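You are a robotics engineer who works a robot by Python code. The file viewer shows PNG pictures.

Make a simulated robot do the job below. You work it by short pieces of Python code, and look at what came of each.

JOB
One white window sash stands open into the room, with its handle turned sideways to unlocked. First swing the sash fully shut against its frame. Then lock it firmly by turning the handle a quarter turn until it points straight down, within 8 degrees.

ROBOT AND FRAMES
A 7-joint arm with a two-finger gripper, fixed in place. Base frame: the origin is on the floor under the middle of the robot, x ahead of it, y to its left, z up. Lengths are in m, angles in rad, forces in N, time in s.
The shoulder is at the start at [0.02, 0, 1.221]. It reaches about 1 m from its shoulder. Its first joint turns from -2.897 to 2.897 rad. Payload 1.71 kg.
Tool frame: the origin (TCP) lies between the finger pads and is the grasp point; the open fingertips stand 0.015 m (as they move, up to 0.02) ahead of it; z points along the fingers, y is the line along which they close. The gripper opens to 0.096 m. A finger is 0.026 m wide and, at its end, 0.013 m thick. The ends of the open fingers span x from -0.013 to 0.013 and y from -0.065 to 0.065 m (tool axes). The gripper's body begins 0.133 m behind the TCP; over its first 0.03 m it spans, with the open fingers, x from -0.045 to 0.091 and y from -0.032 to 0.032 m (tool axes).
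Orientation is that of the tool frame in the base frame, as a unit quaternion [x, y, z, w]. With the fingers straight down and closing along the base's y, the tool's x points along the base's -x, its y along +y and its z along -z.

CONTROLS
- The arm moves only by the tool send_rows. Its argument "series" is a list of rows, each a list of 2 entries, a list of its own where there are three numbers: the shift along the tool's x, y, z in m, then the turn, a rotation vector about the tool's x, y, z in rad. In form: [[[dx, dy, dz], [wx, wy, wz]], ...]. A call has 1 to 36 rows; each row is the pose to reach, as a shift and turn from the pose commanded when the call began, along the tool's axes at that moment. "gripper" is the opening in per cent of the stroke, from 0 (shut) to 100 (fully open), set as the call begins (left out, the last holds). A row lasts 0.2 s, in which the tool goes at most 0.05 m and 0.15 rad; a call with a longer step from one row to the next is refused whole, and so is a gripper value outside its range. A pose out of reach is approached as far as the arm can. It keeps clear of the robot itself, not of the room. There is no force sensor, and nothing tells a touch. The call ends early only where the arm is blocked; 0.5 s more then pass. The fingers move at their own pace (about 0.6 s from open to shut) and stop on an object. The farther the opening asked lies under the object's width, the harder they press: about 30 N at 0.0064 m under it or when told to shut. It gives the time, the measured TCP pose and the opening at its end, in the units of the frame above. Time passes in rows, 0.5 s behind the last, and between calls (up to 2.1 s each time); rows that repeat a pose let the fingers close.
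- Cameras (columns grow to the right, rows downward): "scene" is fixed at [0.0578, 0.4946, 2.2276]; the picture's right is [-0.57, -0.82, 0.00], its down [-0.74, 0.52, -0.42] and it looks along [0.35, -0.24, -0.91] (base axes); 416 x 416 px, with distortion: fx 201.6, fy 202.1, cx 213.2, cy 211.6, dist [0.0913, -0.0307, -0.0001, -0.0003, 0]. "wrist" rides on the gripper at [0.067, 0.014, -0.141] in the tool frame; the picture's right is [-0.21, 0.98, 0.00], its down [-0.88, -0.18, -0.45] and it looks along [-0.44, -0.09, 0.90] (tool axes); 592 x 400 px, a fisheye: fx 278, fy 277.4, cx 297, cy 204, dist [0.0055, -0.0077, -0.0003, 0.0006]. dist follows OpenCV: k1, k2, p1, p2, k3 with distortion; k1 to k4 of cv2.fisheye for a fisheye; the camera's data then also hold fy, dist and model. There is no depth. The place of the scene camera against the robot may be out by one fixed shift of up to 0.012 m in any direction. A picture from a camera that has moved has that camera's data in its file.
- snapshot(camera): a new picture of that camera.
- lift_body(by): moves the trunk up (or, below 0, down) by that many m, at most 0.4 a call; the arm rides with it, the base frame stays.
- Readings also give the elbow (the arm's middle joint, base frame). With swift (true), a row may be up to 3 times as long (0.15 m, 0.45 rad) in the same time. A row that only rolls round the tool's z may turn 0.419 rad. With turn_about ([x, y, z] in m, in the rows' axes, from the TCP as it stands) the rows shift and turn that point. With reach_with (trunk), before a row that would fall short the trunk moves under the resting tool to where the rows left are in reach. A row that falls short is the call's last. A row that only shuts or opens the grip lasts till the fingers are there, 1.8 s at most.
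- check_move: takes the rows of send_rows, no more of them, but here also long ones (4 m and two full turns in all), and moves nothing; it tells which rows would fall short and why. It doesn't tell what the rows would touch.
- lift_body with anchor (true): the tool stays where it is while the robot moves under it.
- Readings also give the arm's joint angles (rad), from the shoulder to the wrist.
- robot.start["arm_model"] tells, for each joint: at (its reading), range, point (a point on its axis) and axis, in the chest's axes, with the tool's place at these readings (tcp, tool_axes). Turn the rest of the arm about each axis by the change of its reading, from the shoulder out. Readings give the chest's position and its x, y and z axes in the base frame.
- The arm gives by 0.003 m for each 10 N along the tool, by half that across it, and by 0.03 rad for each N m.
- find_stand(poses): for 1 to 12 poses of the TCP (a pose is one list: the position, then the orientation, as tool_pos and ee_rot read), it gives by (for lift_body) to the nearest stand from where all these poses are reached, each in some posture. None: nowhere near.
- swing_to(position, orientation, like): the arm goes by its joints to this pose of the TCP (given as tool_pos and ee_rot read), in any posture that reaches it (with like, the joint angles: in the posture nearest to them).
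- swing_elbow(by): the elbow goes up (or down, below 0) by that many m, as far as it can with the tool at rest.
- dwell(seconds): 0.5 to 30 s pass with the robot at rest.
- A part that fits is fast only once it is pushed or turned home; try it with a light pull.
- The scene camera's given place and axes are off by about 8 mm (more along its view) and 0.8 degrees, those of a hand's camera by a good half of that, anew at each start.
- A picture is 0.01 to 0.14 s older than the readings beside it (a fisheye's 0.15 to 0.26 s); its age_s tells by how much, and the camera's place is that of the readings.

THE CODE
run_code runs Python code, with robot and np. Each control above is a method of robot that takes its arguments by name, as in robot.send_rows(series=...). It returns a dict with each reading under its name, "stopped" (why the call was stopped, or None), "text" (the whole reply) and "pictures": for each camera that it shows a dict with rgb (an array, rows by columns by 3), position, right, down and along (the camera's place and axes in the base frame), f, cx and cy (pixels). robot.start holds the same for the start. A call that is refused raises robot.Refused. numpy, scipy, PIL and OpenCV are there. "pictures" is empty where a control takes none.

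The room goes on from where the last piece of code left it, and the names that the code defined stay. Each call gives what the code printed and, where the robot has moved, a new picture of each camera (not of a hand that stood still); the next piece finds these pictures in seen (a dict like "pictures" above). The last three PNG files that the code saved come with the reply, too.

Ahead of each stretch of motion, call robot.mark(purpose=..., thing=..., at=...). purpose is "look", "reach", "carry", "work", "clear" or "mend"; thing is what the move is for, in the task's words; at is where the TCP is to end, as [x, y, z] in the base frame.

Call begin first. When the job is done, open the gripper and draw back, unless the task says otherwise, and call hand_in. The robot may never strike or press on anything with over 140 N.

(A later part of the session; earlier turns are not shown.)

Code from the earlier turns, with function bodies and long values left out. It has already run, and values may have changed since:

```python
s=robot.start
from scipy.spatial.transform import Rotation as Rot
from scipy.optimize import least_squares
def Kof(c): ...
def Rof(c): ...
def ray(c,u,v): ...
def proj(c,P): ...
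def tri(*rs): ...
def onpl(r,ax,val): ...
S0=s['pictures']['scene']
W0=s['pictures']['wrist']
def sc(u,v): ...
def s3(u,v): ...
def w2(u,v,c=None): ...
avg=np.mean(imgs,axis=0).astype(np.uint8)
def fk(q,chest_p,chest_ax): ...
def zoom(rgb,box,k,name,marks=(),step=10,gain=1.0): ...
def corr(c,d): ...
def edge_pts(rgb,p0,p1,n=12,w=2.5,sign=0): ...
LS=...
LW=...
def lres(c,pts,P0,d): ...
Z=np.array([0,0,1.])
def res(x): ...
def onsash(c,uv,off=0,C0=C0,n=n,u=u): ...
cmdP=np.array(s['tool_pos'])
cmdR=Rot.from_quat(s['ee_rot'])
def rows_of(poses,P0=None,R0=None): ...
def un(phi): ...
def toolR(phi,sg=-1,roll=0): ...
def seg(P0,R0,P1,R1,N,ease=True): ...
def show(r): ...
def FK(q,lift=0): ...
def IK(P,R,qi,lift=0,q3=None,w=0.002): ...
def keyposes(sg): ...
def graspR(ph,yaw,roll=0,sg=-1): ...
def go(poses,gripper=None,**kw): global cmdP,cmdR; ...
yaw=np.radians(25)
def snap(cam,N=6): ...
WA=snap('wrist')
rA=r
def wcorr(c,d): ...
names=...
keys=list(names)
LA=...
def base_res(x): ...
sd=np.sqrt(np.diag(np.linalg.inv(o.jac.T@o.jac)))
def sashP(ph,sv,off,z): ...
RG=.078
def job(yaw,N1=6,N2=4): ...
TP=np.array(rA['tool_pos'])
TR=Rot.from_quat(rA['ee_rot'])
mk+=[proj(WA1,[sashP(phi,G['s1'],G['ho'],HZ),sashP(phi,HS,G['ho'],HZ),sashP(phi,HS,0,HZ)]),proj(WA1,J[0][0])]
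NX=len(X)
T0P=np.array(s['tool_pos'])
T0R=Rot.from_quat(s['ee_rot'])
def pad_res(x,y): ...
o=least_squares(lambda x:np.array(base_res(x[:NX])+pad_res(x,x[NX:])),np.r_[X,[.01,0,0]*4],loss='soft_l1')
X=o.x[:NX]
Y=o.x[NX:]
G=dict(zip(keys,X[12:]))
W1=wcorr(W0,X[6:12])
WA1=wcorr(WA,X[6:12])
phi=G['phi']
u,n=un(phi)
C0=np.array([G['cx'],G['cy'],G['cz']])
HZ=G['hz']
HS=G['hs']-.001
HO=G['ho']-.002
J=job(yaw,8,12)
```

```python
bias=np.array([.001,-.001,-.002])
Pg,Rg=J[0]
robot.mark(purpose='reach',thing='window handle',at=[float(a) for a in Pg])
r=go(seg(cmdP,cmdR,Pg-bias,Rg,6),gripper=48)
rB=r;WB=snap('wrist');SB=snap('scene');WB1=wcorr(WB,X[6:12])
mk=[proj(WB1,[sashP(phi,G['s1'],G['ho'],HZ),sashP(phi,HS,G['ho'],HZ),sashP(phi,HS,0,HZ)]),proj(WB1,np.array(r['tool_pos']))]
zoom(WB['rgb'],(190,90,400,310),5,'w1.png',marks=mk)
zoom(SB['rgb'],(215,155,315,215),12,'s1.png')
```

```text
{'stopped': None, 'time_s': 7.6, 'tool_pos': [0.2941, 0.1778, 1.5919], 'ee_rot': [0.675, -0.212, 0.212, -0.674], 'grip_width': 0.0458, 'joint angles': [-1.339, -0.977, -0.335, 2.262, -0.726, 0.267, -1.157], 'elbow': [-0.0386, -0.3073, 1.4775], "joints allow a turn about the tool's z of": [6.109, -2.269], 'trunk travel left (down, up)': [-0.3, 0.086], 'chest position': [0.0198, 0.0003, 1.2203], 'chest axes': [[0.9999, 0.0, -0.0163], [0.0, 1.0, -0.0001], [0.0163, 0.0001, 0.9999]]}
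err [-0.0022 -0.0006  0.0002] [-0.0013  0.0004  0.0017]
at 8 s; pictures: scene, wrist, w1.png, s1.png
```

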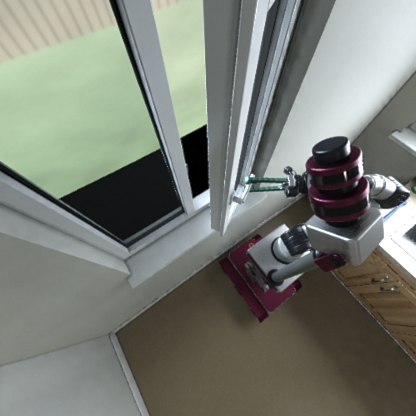

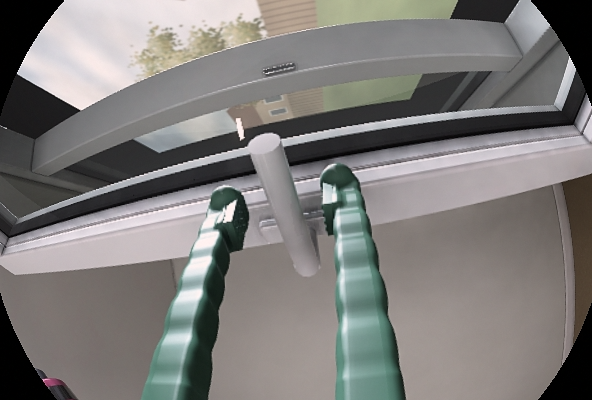

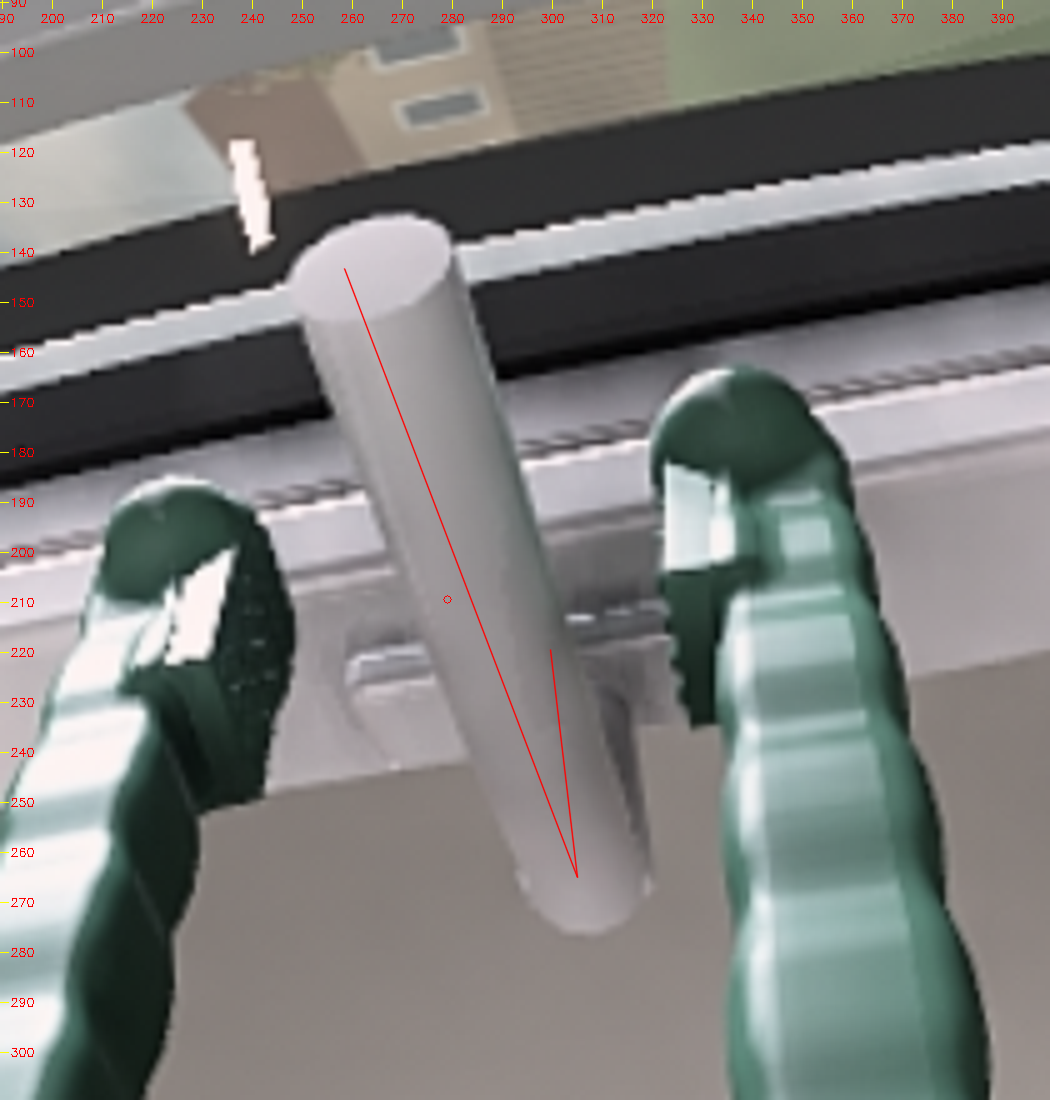

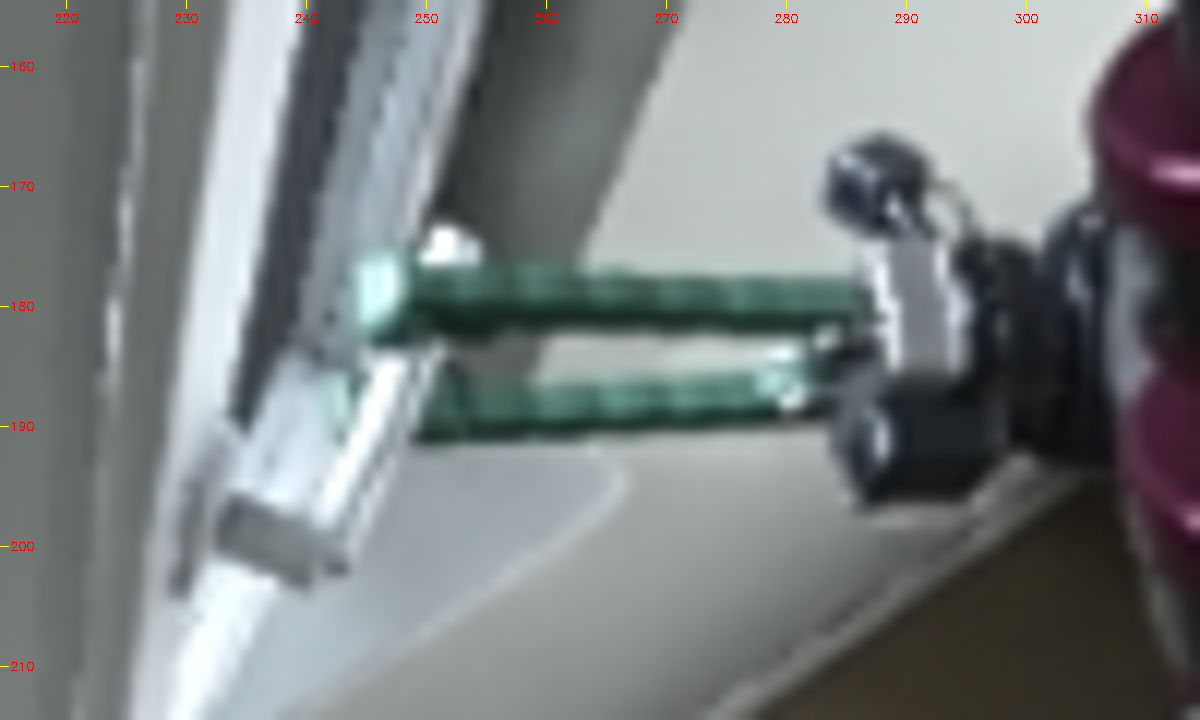

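```python
zoom(WB['rgb'],(440,0,592,200),6,'w2.png')
LB={'levL':edge_pts(WB['rgb'],(251,157),(292,262),8,2),'levR':edge_pts(WB['rgb'],(282,146),(299,206),6,2),'sashE':edge_pts(WB['rgb'],(385,223),(540,184),4,5),'sashE0':edge_pts(WB['rgb'],(245,247.5),(279,242),3,3)}
zoom(WB['rgb'],(180,0,592,300),3,'w1.png',marks=[p for v in LB.values() for p in v],step=20)
```

```text
at 8 s; pictures: w2.png, w1.png
```

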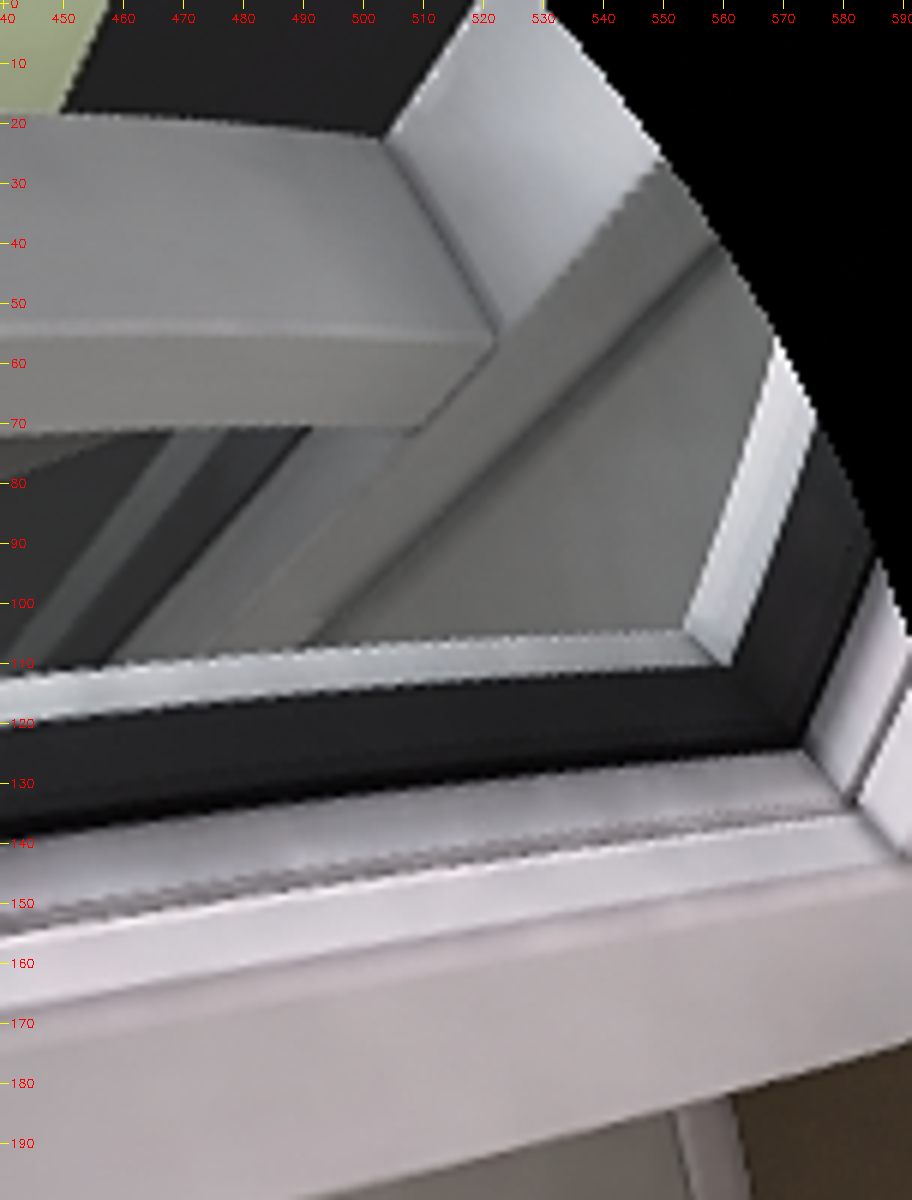

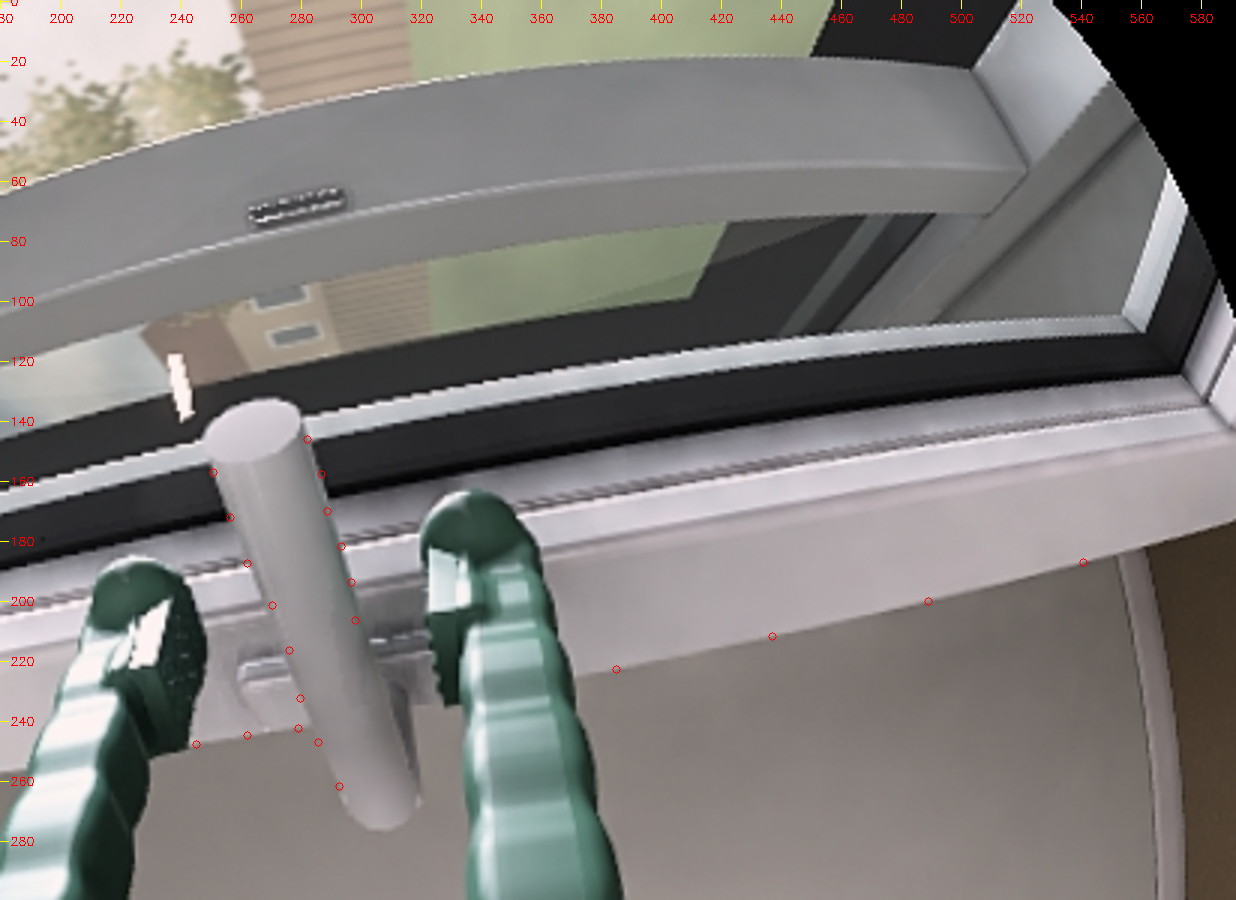

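```python
BP=np.array(rB['tool_pos']);BR=Rot.from_quat(rB['ee_rot'])
def b_res(x):
    Wb=wcorr(WB,x[6:12]);S=corr(S0,x[:6]);g=dict(zip(keys,x[12:NX]));r=[]
    u,n=un(g['phi']);C0=np.array([g['cx'],g['cy'],g['cz']]);C1=C0+g['W']*u
    def pt(c,P,uv,sg=1): r.extend((proj(c,np.array(P))[0]-uv)/sg)
    def sp(sv,off,z): return np.r_[(C0+sv*u-off*n)[:2],z]
    E1=sp(g['s1'],g['ho'],g['hz']+g['hd']);E0=sp(g['s0'],g['ho'],g['hz'])
    pt(Wb,E1,(263.9,143),.7);pt(Wb,E0,(305.5,268),1.5)
    for k in('levL','levR'):
        for p in LB[k]:
            o_,d=ray(Wb,*p);m=np.cross(d,E0-E1);m/=np.linalg.norm(m);r.append((abs((E1-o_)@m)-g['hr'])/.0007)
    r+=lres(Wb,list(LB['sashE'])+[LB['sashE0'][1]],C1,Z)
    pt(Wb,[g['gx'],g['gy'],g['gz']],(573.5,124));pt(Wb,[g['xb'],g['ym'],g['zf']],(503.5,22.5));pt(Wb,[g['xf'],g['ym'],g['zf']],(522.5,56.5));pt(Wb,[g['xf'],g['ym']+g['mw'],g['zf']],(509,71.5))
    r+=lres(Wb,[(493,106),(525,71),(557,42)],[g['xf'],0,g['zs']],[0,1,0])
    r+=lres(Wb,[(200,97.3),(330,67.5),(450,55.3)],[g['xf'],g['ym'],0],Z)
    pt(Wb,sp(g['hs']-g['rw'],g['ro'],g['hz']+g['rl']),(260.5,227),1.5);pt(Wb,sp(g['hs']+g['rw'],g['ro'],g['hz']+g['rl']),(268.5,243.5),1.5)
    pt(S,BP+BR.apply([0,-.032,.011]),(246.5,178.7))
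    return r
o=least_squares(lambda x:np.array(base_res(x[:NX])+pad_res(x,x[NX:])+b_res(x)),np.r_[X,Y],loss='soft_l1')
X=o.x[:NX];Y=o.x[NX:];G=dict(zip(keys,X[12:]));print(X[:12],o.cost,np.round(b_res(o.x),1));print({k:round(float(v),4) for k,v in G.items()})
sd=np.sqrt(np.diag(np.linalg.inv(o.jac.T@o.jac)));print({k:round(float(v),4) for k,v in zip(keys,sd[12:])})
S1=corr(S0,X[:6]);W1=wcorr(W0,X[6:12]);WA1=wcorr(WA,X[6:12]);WB1=wcorr(WB,X[6:12])
phi=G['phi'];u,n=un(phi);C0=np.array([G['cx'],G['cy'],G['cz']]);HZ=G['hz']
for sv in(G['s1'],G['hs']-.078,G['hs']):print(sv,BR.inv().apply(sashP(phi,sv,G['ho'],HZ)-BP))
for off in(-.005,0,.005):
    print(off,[onsash(W1,uv,off,C0,n,u)[1] for uv in[(256,340),(262.5,338),(268,339)]])
print('keeper',tri(ray(WA1,275,73),ray(WB1,278.5,68)))
```

```text
[-0.0196  0.0265  0.011   0.0065  0.0127  0.0009  0.0094 -0.0043  0.0012
 -0.0027  0.0018  0.0001] 48.873373782675145 [-0.4  0.   0.3 -0.3 -0.3 -0.2  0.1 -1.6 -1.4  0.6  0.8  0.2 -0.3  0.4
 -0.4  0.5  0.7 -0.9 -0.5 -0.4 -0.7 -0.7  0.1  0.1  0.3  0.2  1.9  0.2
  0.3 -0.   0.3 -0.6  2.3  0.3  0.6 -0.7 -0.1 -0.7  0.2 -0.1 -0.1  0.9
  0.1]
{'cx': 0.4632, 'cy': -0.0277, 'cz': 1.1913, 'W': 0.3661, 'phi': 0.5247, 'xw': 0.3958, 'yr': -0.0642, 'zs': 1.1601, 'xf': 0.4774, 'ym': 0.316, 'xb': 0.5449, 'zf': 1.2099, 'xs': 0.3268, 'ex': 0.2472, 'ey': -0.0809, 'ez': 0.3207, 'fx': 0.3821, 'fy': 1.3893, 'hz': 1.5892, 'hs': 0.339, 'ho': 0.0443, 's0': 0.3393, 's1': 0.2141, 'hr': 0.0075, 'ro': 0.008, 'rl': 0.0328, 'rw': 0.0136, 'zt': 2.1322, 'st': 0.0605, 'gx': 0.3359, 'gy': 0.2397, 'gz': 1.2611, 'mw': 0.0477, 'hd': -0.002}
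{'cx': 0.0035, 'cy': 0.0016, 'cz': 0.0033, 'W': 0.0052, 'phi': 0.0049, 'xw': 0.0021, 'yr': 0.0019, 'zs': 0.0036, 'xf': 0.0024, 'ym': 0.0032, 'xb': 0.0035, 'zf': 0.0029, 'xs': 0.0046, 'ex': 0.0045, 'ey': 0.0097, 'ez': 0.065, 'fx': 0.0041, 'fy': 0.0098, 'hz': 0.0009, 'hs': 0.005, 'ho': 0.0019, 's0': 0.0048, 's1': 0.0038, 'hr': 0.0002, 'ro': 0.0023, 'rl': 0.0008, 'rw': 0.0008, 'zt': 0.0093, 'st': 0.0015, 'gx': 0.0018, 'gy': 0.004, 'gz': 0.0036, 'mw': 0.0023, 'hd': 0.0006}
0.21414134214596833 [ 0.0435  0.0028 -0.0213]
0.2610036266122145 [ 0.001   0.0027 -0.0015]
0.3390036266122145 [-0.0696  0.0026  0.0315]
-0.005 [array([-0.0243, -0.005 ,  1.215 ]), array([-0.0143, -0.005 ,  1.2168]), array([-0.0058, -0.005 ,  1.2219])]
0 [array([-0.0179,  0.    ,  1.2206]), array([-0.0083,  0.    ,  1.2224]), array([-0.0001,  0.    ,  1.2273])]
0.005 [array([-0.0116,  0.005 ,  1.2262]), array([-0.0022,  0.005 ,  1.2279]), array([0.0057, 0.005 , 1.2327])]
keeper (array([0.4394, 0.2479, 1.5824]), [0.0003, 0.0003])
at 8 s; pictures: none, as the robot has not moved
```

```python
Pn=cmdP+cmdR.apply([0,.0032,.003])
robot.mark(purpose='reach',thing='window handle',at=[float(a) for a in Pn])
r=go([(Pn,cmdR)]*3,gripper=0)
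rC=r;WC=snap('wrist');SC=snap('scene');WC1=wcorr(WC,X[6:12])
mk=[proj(WC1,[sashP(phi,G['s1'],G['ho'],HZ+G['hd']),sashP(phi,G['hs'],G['ho'],HZ),sashP(phi,G['hs'],0,HZ)]),proj(WC1,np.array(r['tool_pos']))]
zoom(WC['rgb'],(190,90,400,310),5,'w1.png',marks=mk)
zoom(SC['rgb'],(215,155,315,215),12,'s1.png')
```

```text
{'stopped': None, 'time_s': 8.3, 'tool_pos': [0.2957, 0.1793, 1.5881], 'ee_rot': [-0.674, 0.213, -0.212, 0.675], 'grip_width': 0.013, 'joint angles': [-1.328, -0.97, -0.34, 2.274, -0.731, 0.243, -1.152], 'elbow': [-0.0422, -0.3049, 1.4786], "joints allow a turn about the tool's z of": [6.109, -2.269], 'trunk travel left (down, up)': [-0.3, 0.086], 'chest position': [0.02, 0.0, 1.2202], 'chest axes': [[0.9999, 0.0, -0.0165], [0.0, 1.0, 0.0002], [0.0165, -0.0002, 0.9999]]}
err [-0.0024 -0.0015 -0.0004] [0.0018 0.0009 0.0004]
at 8 s; pictures: scene, wrist, w1.png, s1.png
```

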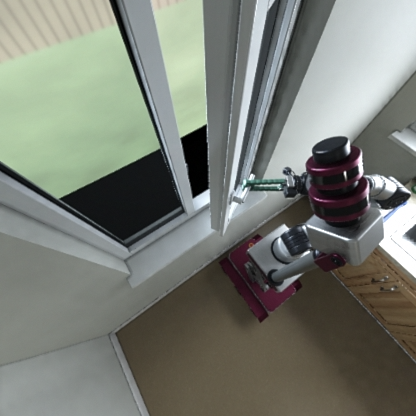

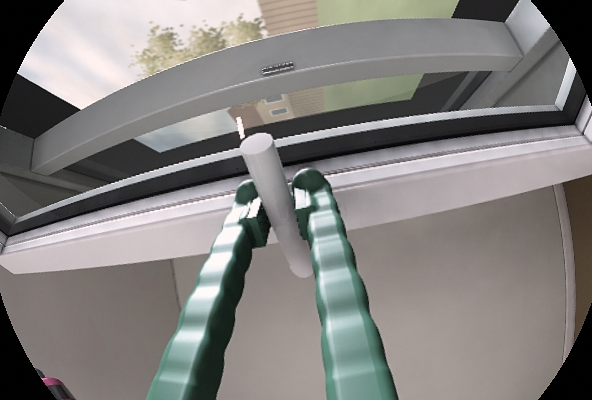

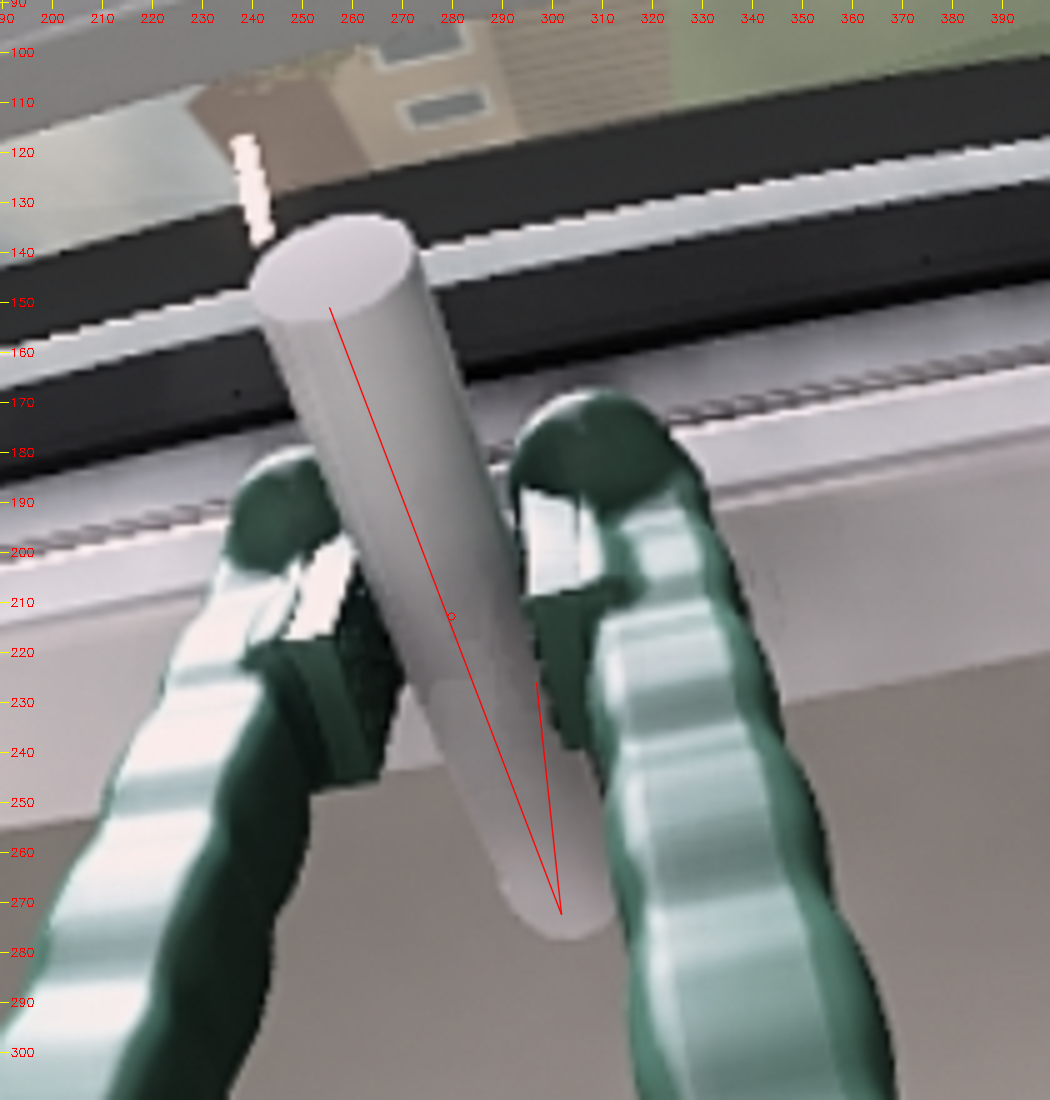

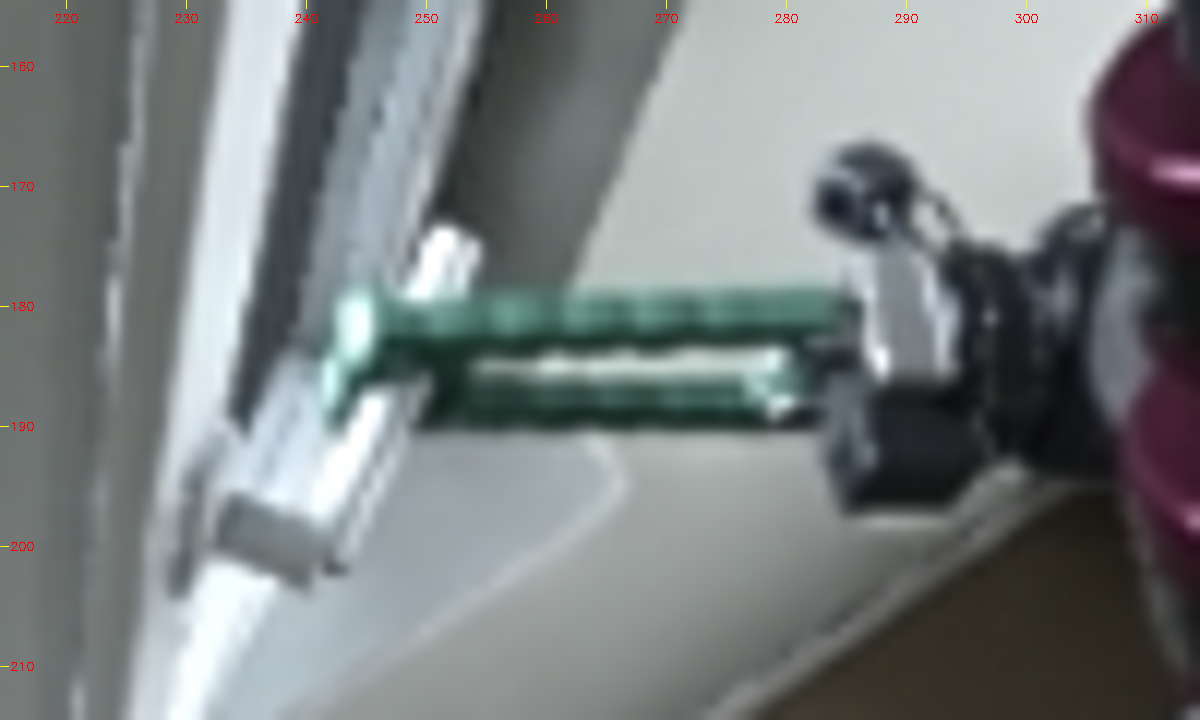

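```python
print(WB['position'],WC['position'],WC['position']-WB['position'],robot.snapshot(camera='wrist')['text'])
H=C0-.006*u
GP,GR=cmdP.copy(),cmdR
def swing(a):
    Q=Rot.from_rotvec([0,0,-a]);P=H+Q.apply(GP-H);return P,Q*GR
t=np.arange(1,14)/13;t=3*t*t-2*t**3
path=[swing(phi*a) for a in t]
def turn(P,R,piv,a):
    Q=Rot.from_rotvec([a,0,0]);return piv+Q.apply(P-piv),Q*R
Pc,Rc=path[-1];piv=H+Rot.from_rotvec([0,0,-phi]).apply(sashP(phi,G['hs'],0,HZ)-H);print(Pc,piv)
tp=[turn(Pc+[.004,0,0],Rc,piv,a) for a in np.linspace(0,np.pi/2,13)]
ck=robot.check_move(series=rows_of(path+tp))['text'];print(ck)
if 'every row' in ck:
    robot.mark(purpose='work',thing='window sash',at=[float(a) for a in Pc])
    r=go(path);rD=r;WD=snap('wrist');SD=snap('scene')
    zoom(WD['rgb'],(0,0,592,400),2,'w1.png',step=40)
    zoom(SD['rgb'],(140,100,280,240),9,'s1.png')
```

```text
[0.2694 0.0246 1.5776] [0.2722 0.0253 1.5735] [ 0.0028  0.0007 -0.0041] taken
[0.4277 0.2363 1.5885] [0.4662 0.3121 1.5892]
every row is in reach
{'stopped': None, 'time_s': 11.6, 'tool_pos': [0.4232, 0.2359, 1.5874], 'ee_rot': [-0.595, 0.381, -0.381, 0.596], 'grip_width': 0.013, 'joint angles': [-0.089, -0.518, 0.34, 2.169, -0.332, -0.136, -1.082], 'elbow': [-0.1483, -0.0033, 1.5896], "joints allow a turn about the tool's z of": [6.109, 0.0], 'trunk travel left (down, up)': [-0.3, 0.086], 'chest position': [0.0198, -0.0008, 1.2195], 'chest axes': [[0.9999, 0.0001, -0.0159], [-0.0001, 1.0, -0.0001], [0.0159, 0.0001, 0.9999]]}
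err [-0.0045 -0.0004 -0.0011] [ 0.0012 -0.0008 -0.0029]
at 12 s; pictures: scene, wrist, w1.png, s1.png
```

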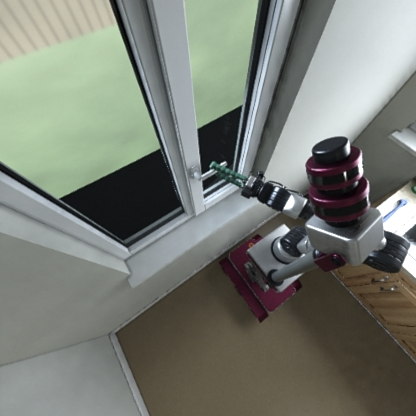

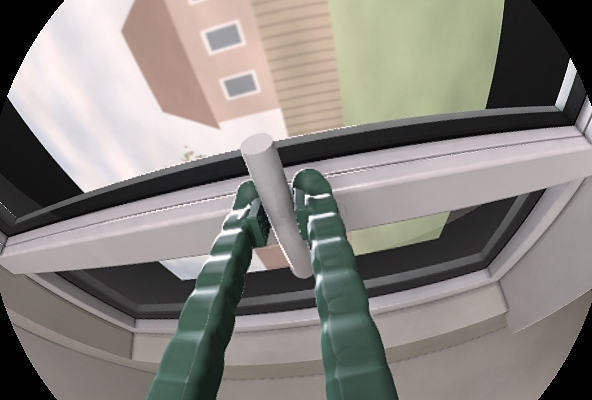

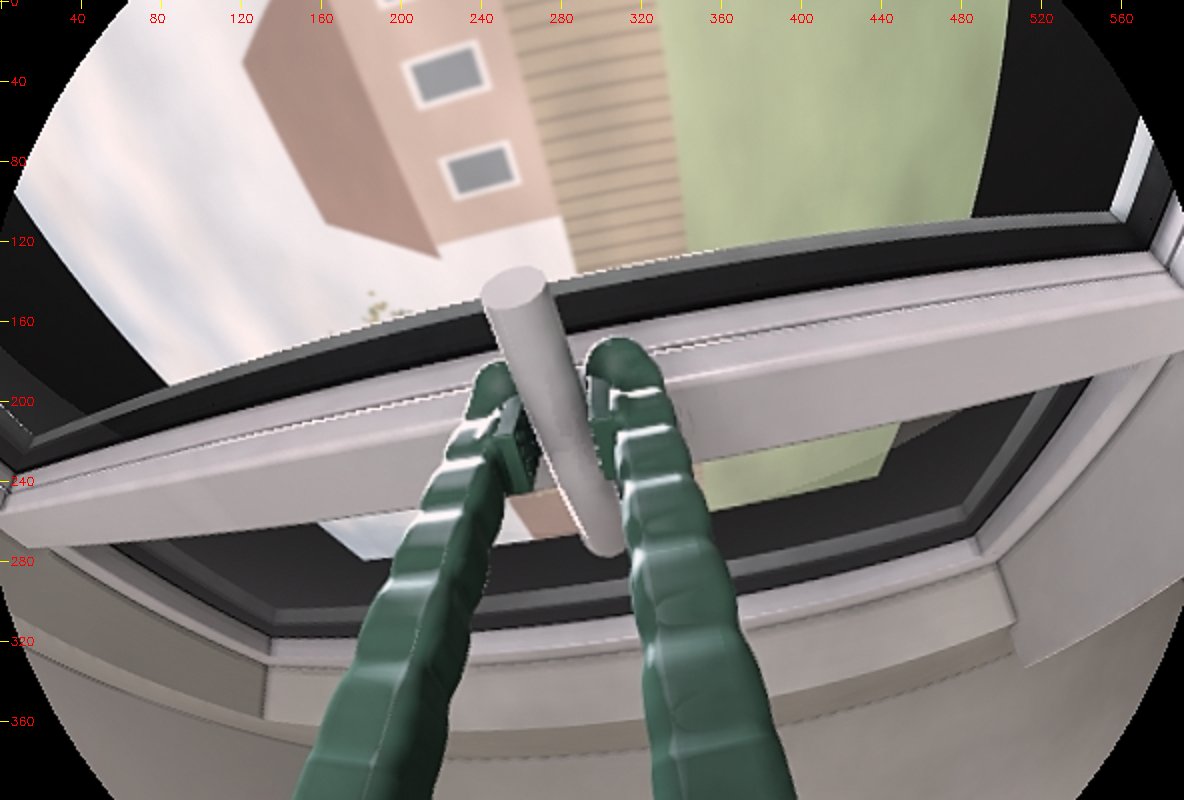

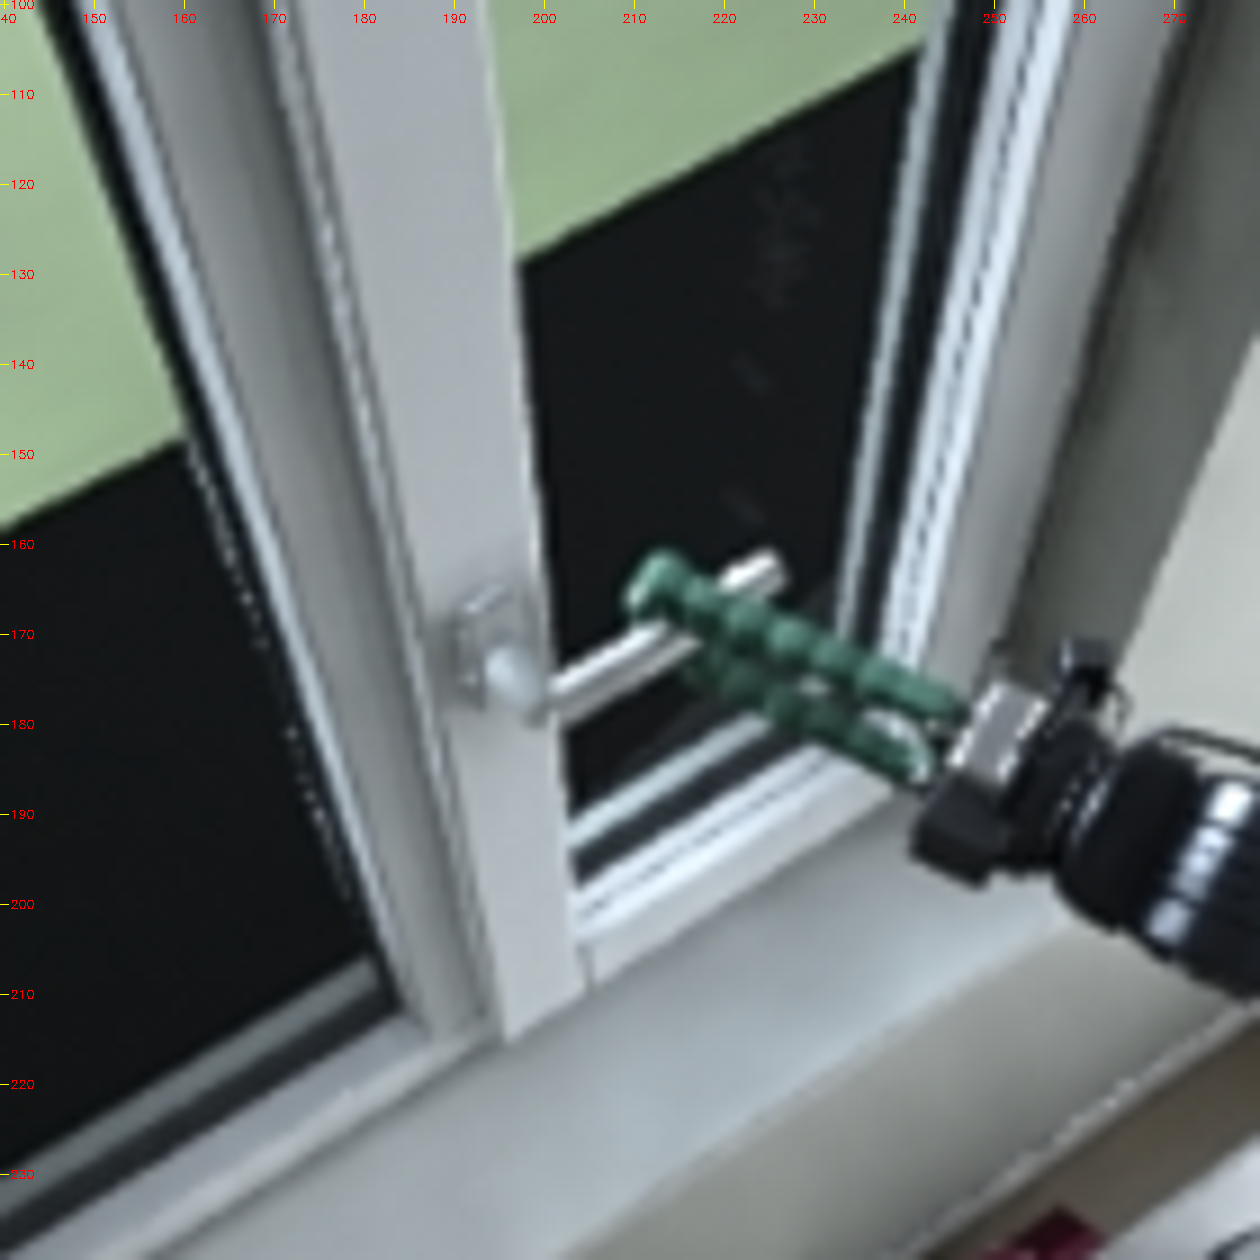

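```python
print('corner',onpl(ray(S1,196,215.3),2,G['cz']),'open corner',onpl(ray(S1,222.5,236),2,G['cz']),C0+G['W']*u)
zoom(SD['rgb'],(130,0,230,100),12,'s1.png')
zoom(avg,(190,0,290,100),12,'s2.png')
zoom(SD['rgb'],(170,180,250,230),16,'s3.png')
print(robot.check_move(series=rows_of(tp+[(tp[-1][0]-.1*tp[-1][1].apply([0,0,1]),tp[-1][1])]))['text'])
```

```text
corner [0.4612 0.3418 1.1913] open corner [0.2775 0.2903 1.1913] [0.2798 0.2892 1.1913]
every row is in reach
at 12 s; pictures: scene, wrist, s1.png, s2.png, s3.png
```

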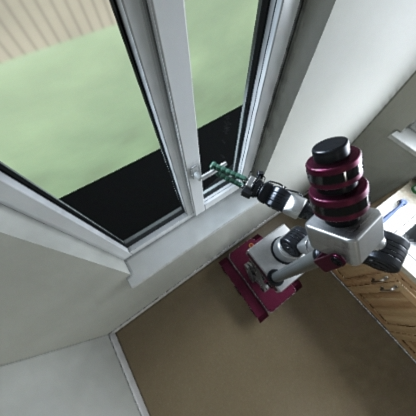

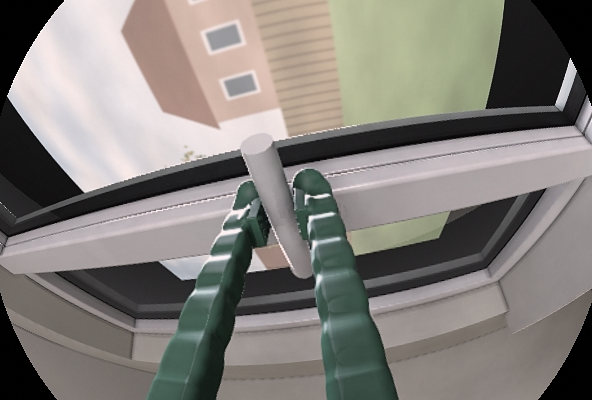

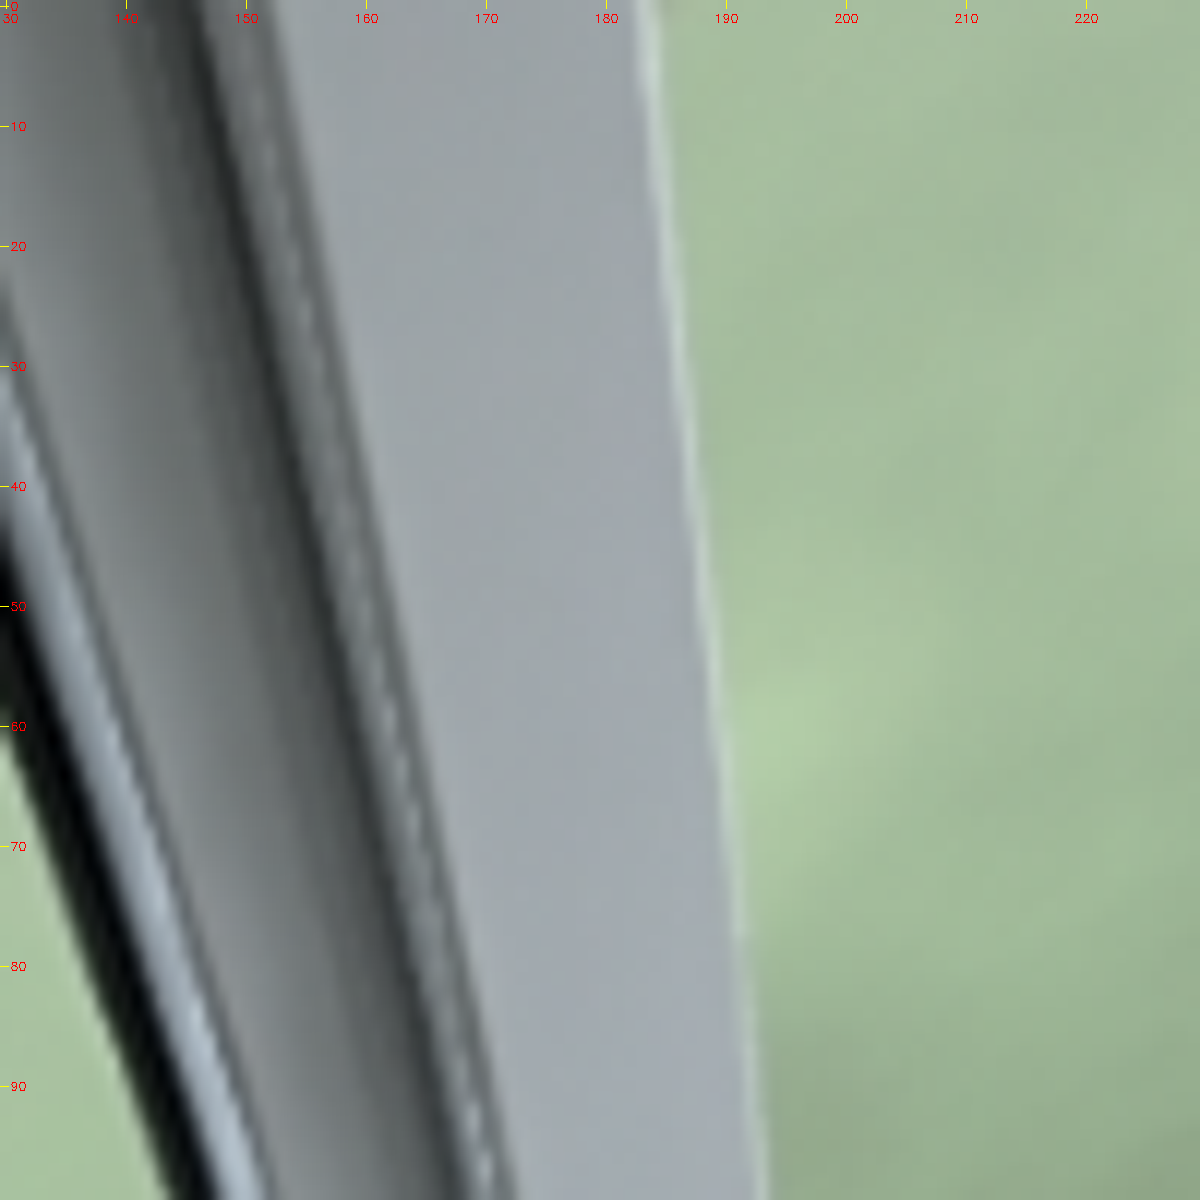

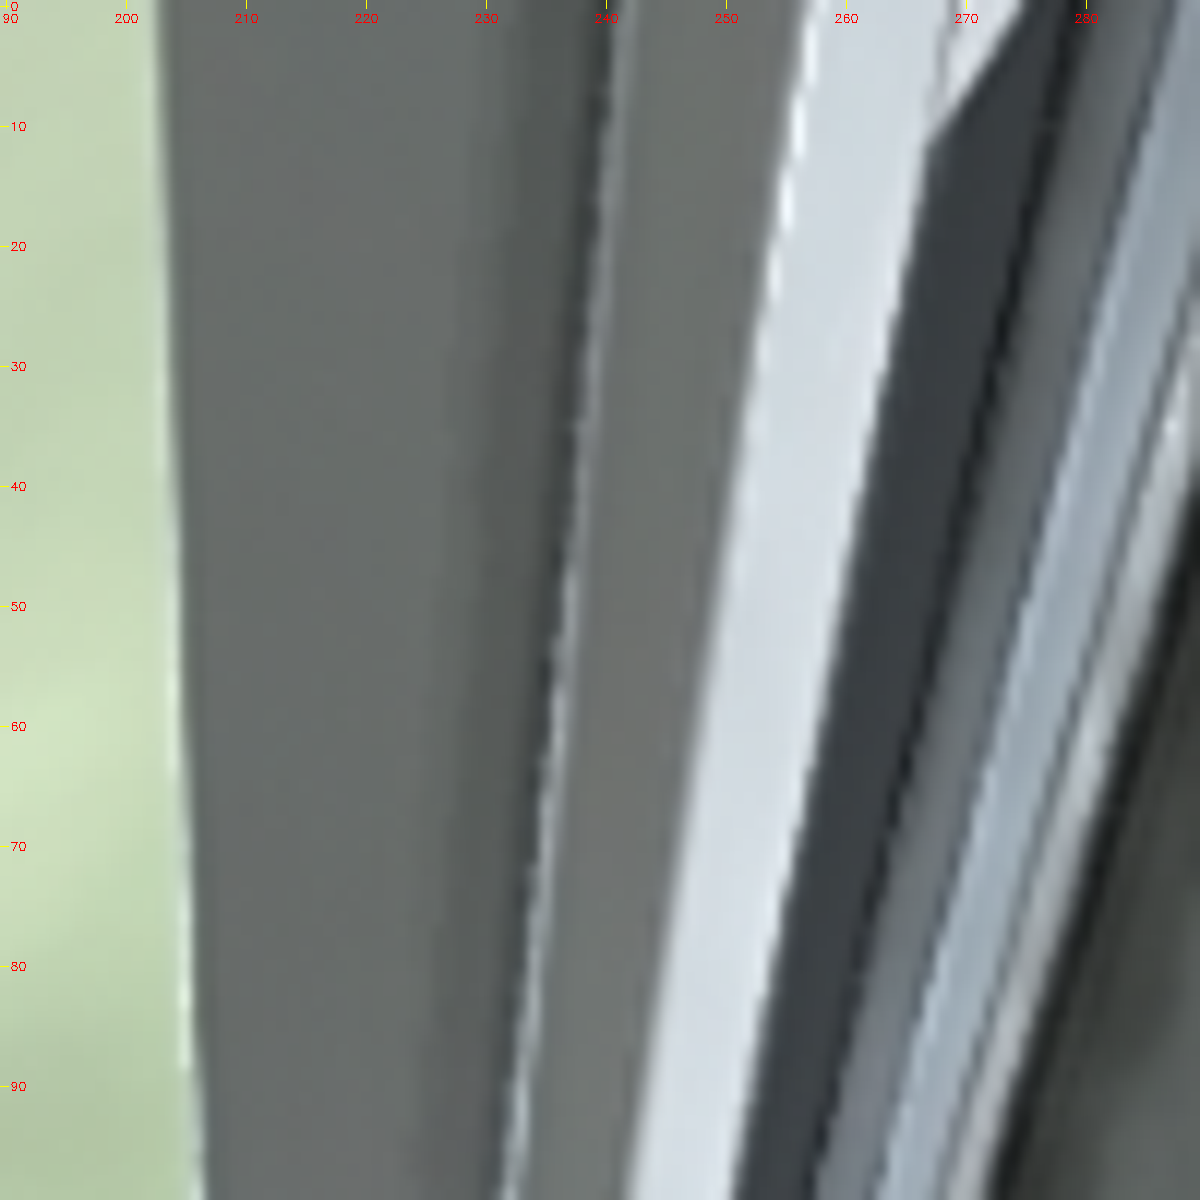

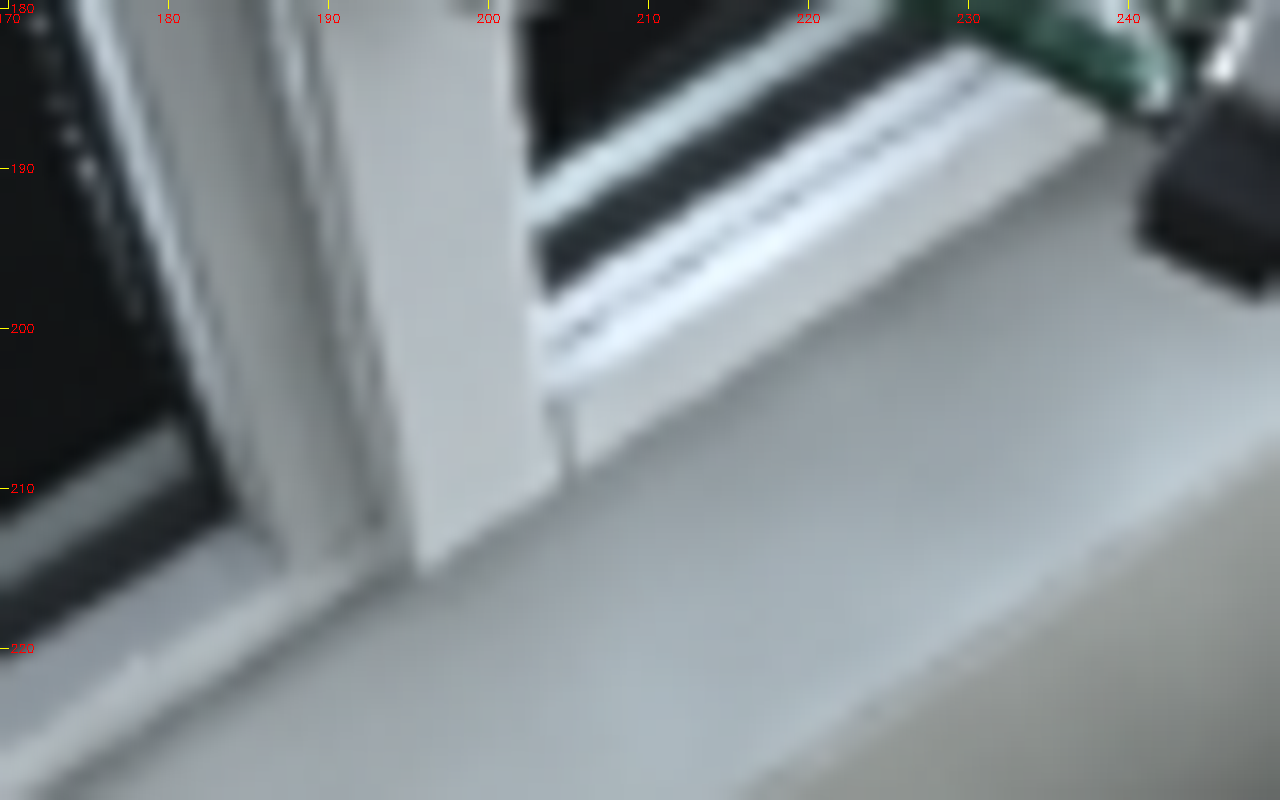

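```python
def onplane(c,uv,P0,nn):
    o_,d=ray(c,*uv);return o_+d*((P0-o_)@nn)/(d@nn)
C1=C0+G['W']*u
print('open lip',[round(float((onplane(S1,uv,C1,u)-C1)@n),4) for uv in[(254.3,20),(240.7,20),(239.4,20),(203.2,20)]])
print('now',[onplane(S1,uv,np.array([0,.339,0]),np.array([0,1.,0])) for uv in[(156.7,20),(151.6,20),(150.8,20),(164.6,60),(160.2,60)]])
e=edge_pts(SD['rgb'],(198,214),(235,190),12,1.5);Pq=np.array([onpl(ray(S1,*p),2,G['cz']) for p in e]);print(np.degrees(np.polyfit(Pq[:,1],Pq[:,0],1)[0]),Pq[[0,-1]])
e=edge_pts(SD['rgb'],(203.5,197.5),(228,183),12,1.5);Pq=np.array([onpl(ray(S1,*p),2,G['gz']) for p in e]);print(np.degrees(np.polyfit(Pq[:,1],Pq[:,0],1)[0]),Pq[[0,-1]])
e=edge_pts(SD['rgb'],(131,245),(180,213.5),12,1.5);Pq=np.array([onpl(ray(S1,*p),2,1.23) for p in e]);print(np.degrees(np.polyfit(Pq[:,1],Pq[:,0],1)[0]),Pq[[0,-1]])
WD1=wcorr(WD,X[6:12]);WC1=wcorr(WC,X[6:12])
print(WD['position'],rD['tool_pos'],rC['tool_pos'])
print(np.abs(WD['rgb'].astype(int)-WC['rgb']).mean())
zoom(WD['rgb'],(190,90,400,310),5,'w1.png')
```

```text
open lip [-0.0005, 0.0175, 0.0193, 0.072]
now [array([0.4713, 0.339 , 2.0356]), array([0.4948, 0.339 , 2.0269]), array([0.4986, 0.339 , 2.0255]), array([0.4721, 0.339 , 1.973 ]), array([0.4958, 0.339 , 1.9616])]
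-0.5021986919830942 [[0.4624 0.3281 1.1913]
 [0.4648 0.0614 1.1913]]
-0.6098313075429127 [[0.4937 0.2629 1.2611]
 [0.4955 0.0968 1.2611]]
-0.5323541396039445 [[0.4962 0.7033 1.23  ]
 [0.4989 0.4141 1.23  ]]
[0.3253 0.1152 1.5738] [0.4232, 0.2359, 1.5874] [0.2957, 0.1793, 1.5881]
40.17298282657658
at 12 s; pictures: w1.png
```

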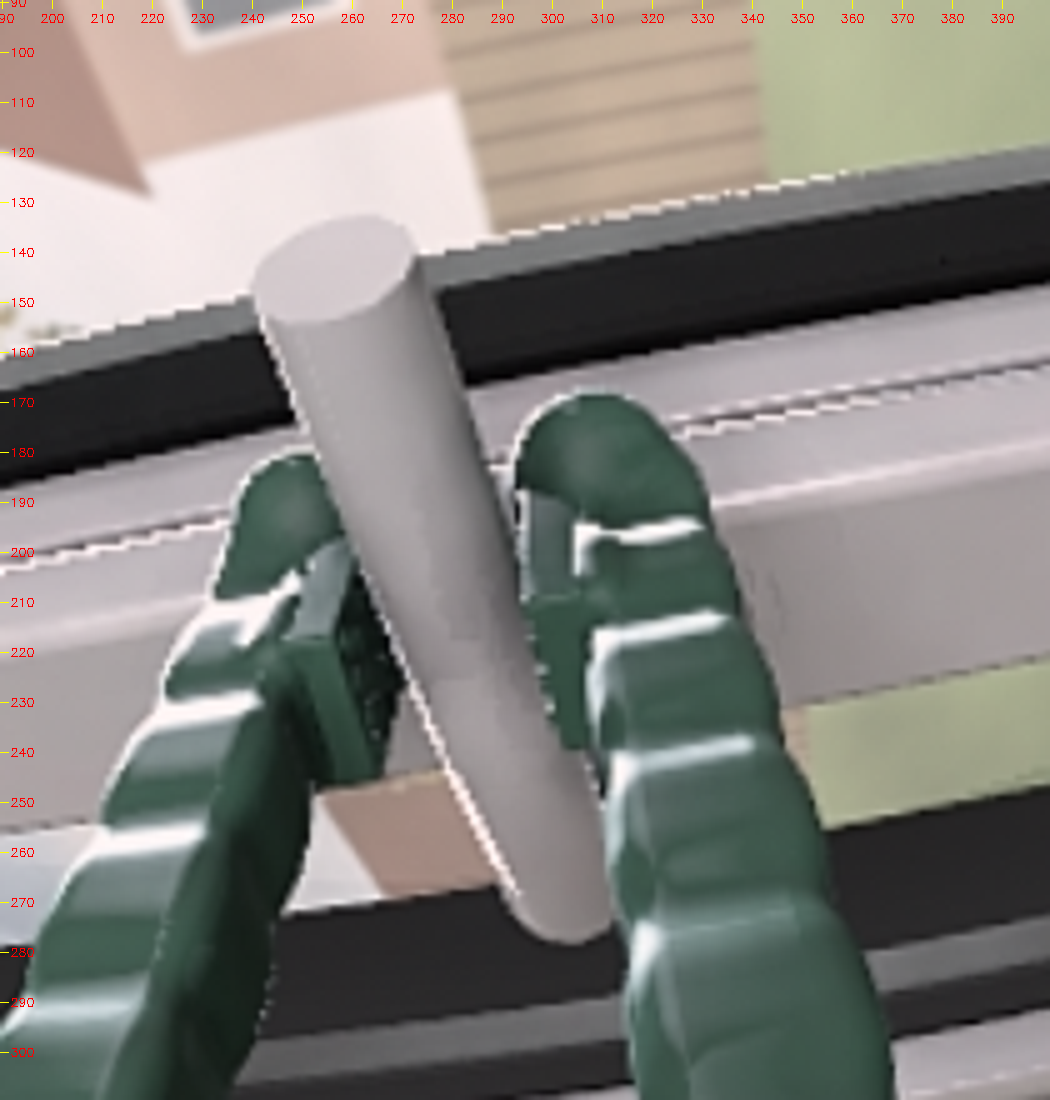

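```python
path=[(Pc+[d,0,0],Rc) for d in(.003,.006)]
robot.mark(purpose='work',thing='window sash',at=[float(a) for a in path[-1][0]])
r=go(path);rE=r;WE=snap('wrist');SE=snap('scene')
zoom(WE['rgb'],(190,90,400,310),5,'w1.png')
zoom(SE['rgb'],(130,0,230,100),12,'s1.png')
for Sx in(SD,SE):
    e=edge_pts(Sx['rgb'],(184.3,5),(196,120),12,2);print(e[:,0].mean(),np.mean([onplane(S1,p,np.array([0,.278,0]),np.array([0,1.,0]))[0] for p in e]))
print(WE['position']-WD['position'])
```

```text
{'stopped': None, 'time_s': 12.1, 'tool_pos': [0.4232, 0.2359, 1.5874], 'ee_rot': [-0.596, 0.38, -0.381, 0.596], 'grip_width': 0.013, 'joint angles': [-0.087, -0.506, 0.339, 2.164, -0.333, -0.141, -1.084], 'elbow': [-0.143, 0.0005, 1.5913], "joints allow a turn about the tool's z of": [6.283, 0.0], 'trunk travel left (down, up)': [-0.3, 0.086], 'chest position': [0.0142, 0.0003, 1.2199], 'chest axes': [[0.9999, 0.0002, -0.0126], [-0.0002, 1.0, 0.0], [0.0126, 0.0, 0.9999]]}
err [-0.0105 -0.0004 -0.0011] [-0.0008 -0.0012 -0.001 ]
189.24218622700627 0.47948261721369717
189.24218622700621 0.47948595064085664
[ 0.0001 -0.0001  0.    ]
at 12 s; pictures: scene, wrist, w1.png, s1.png
```

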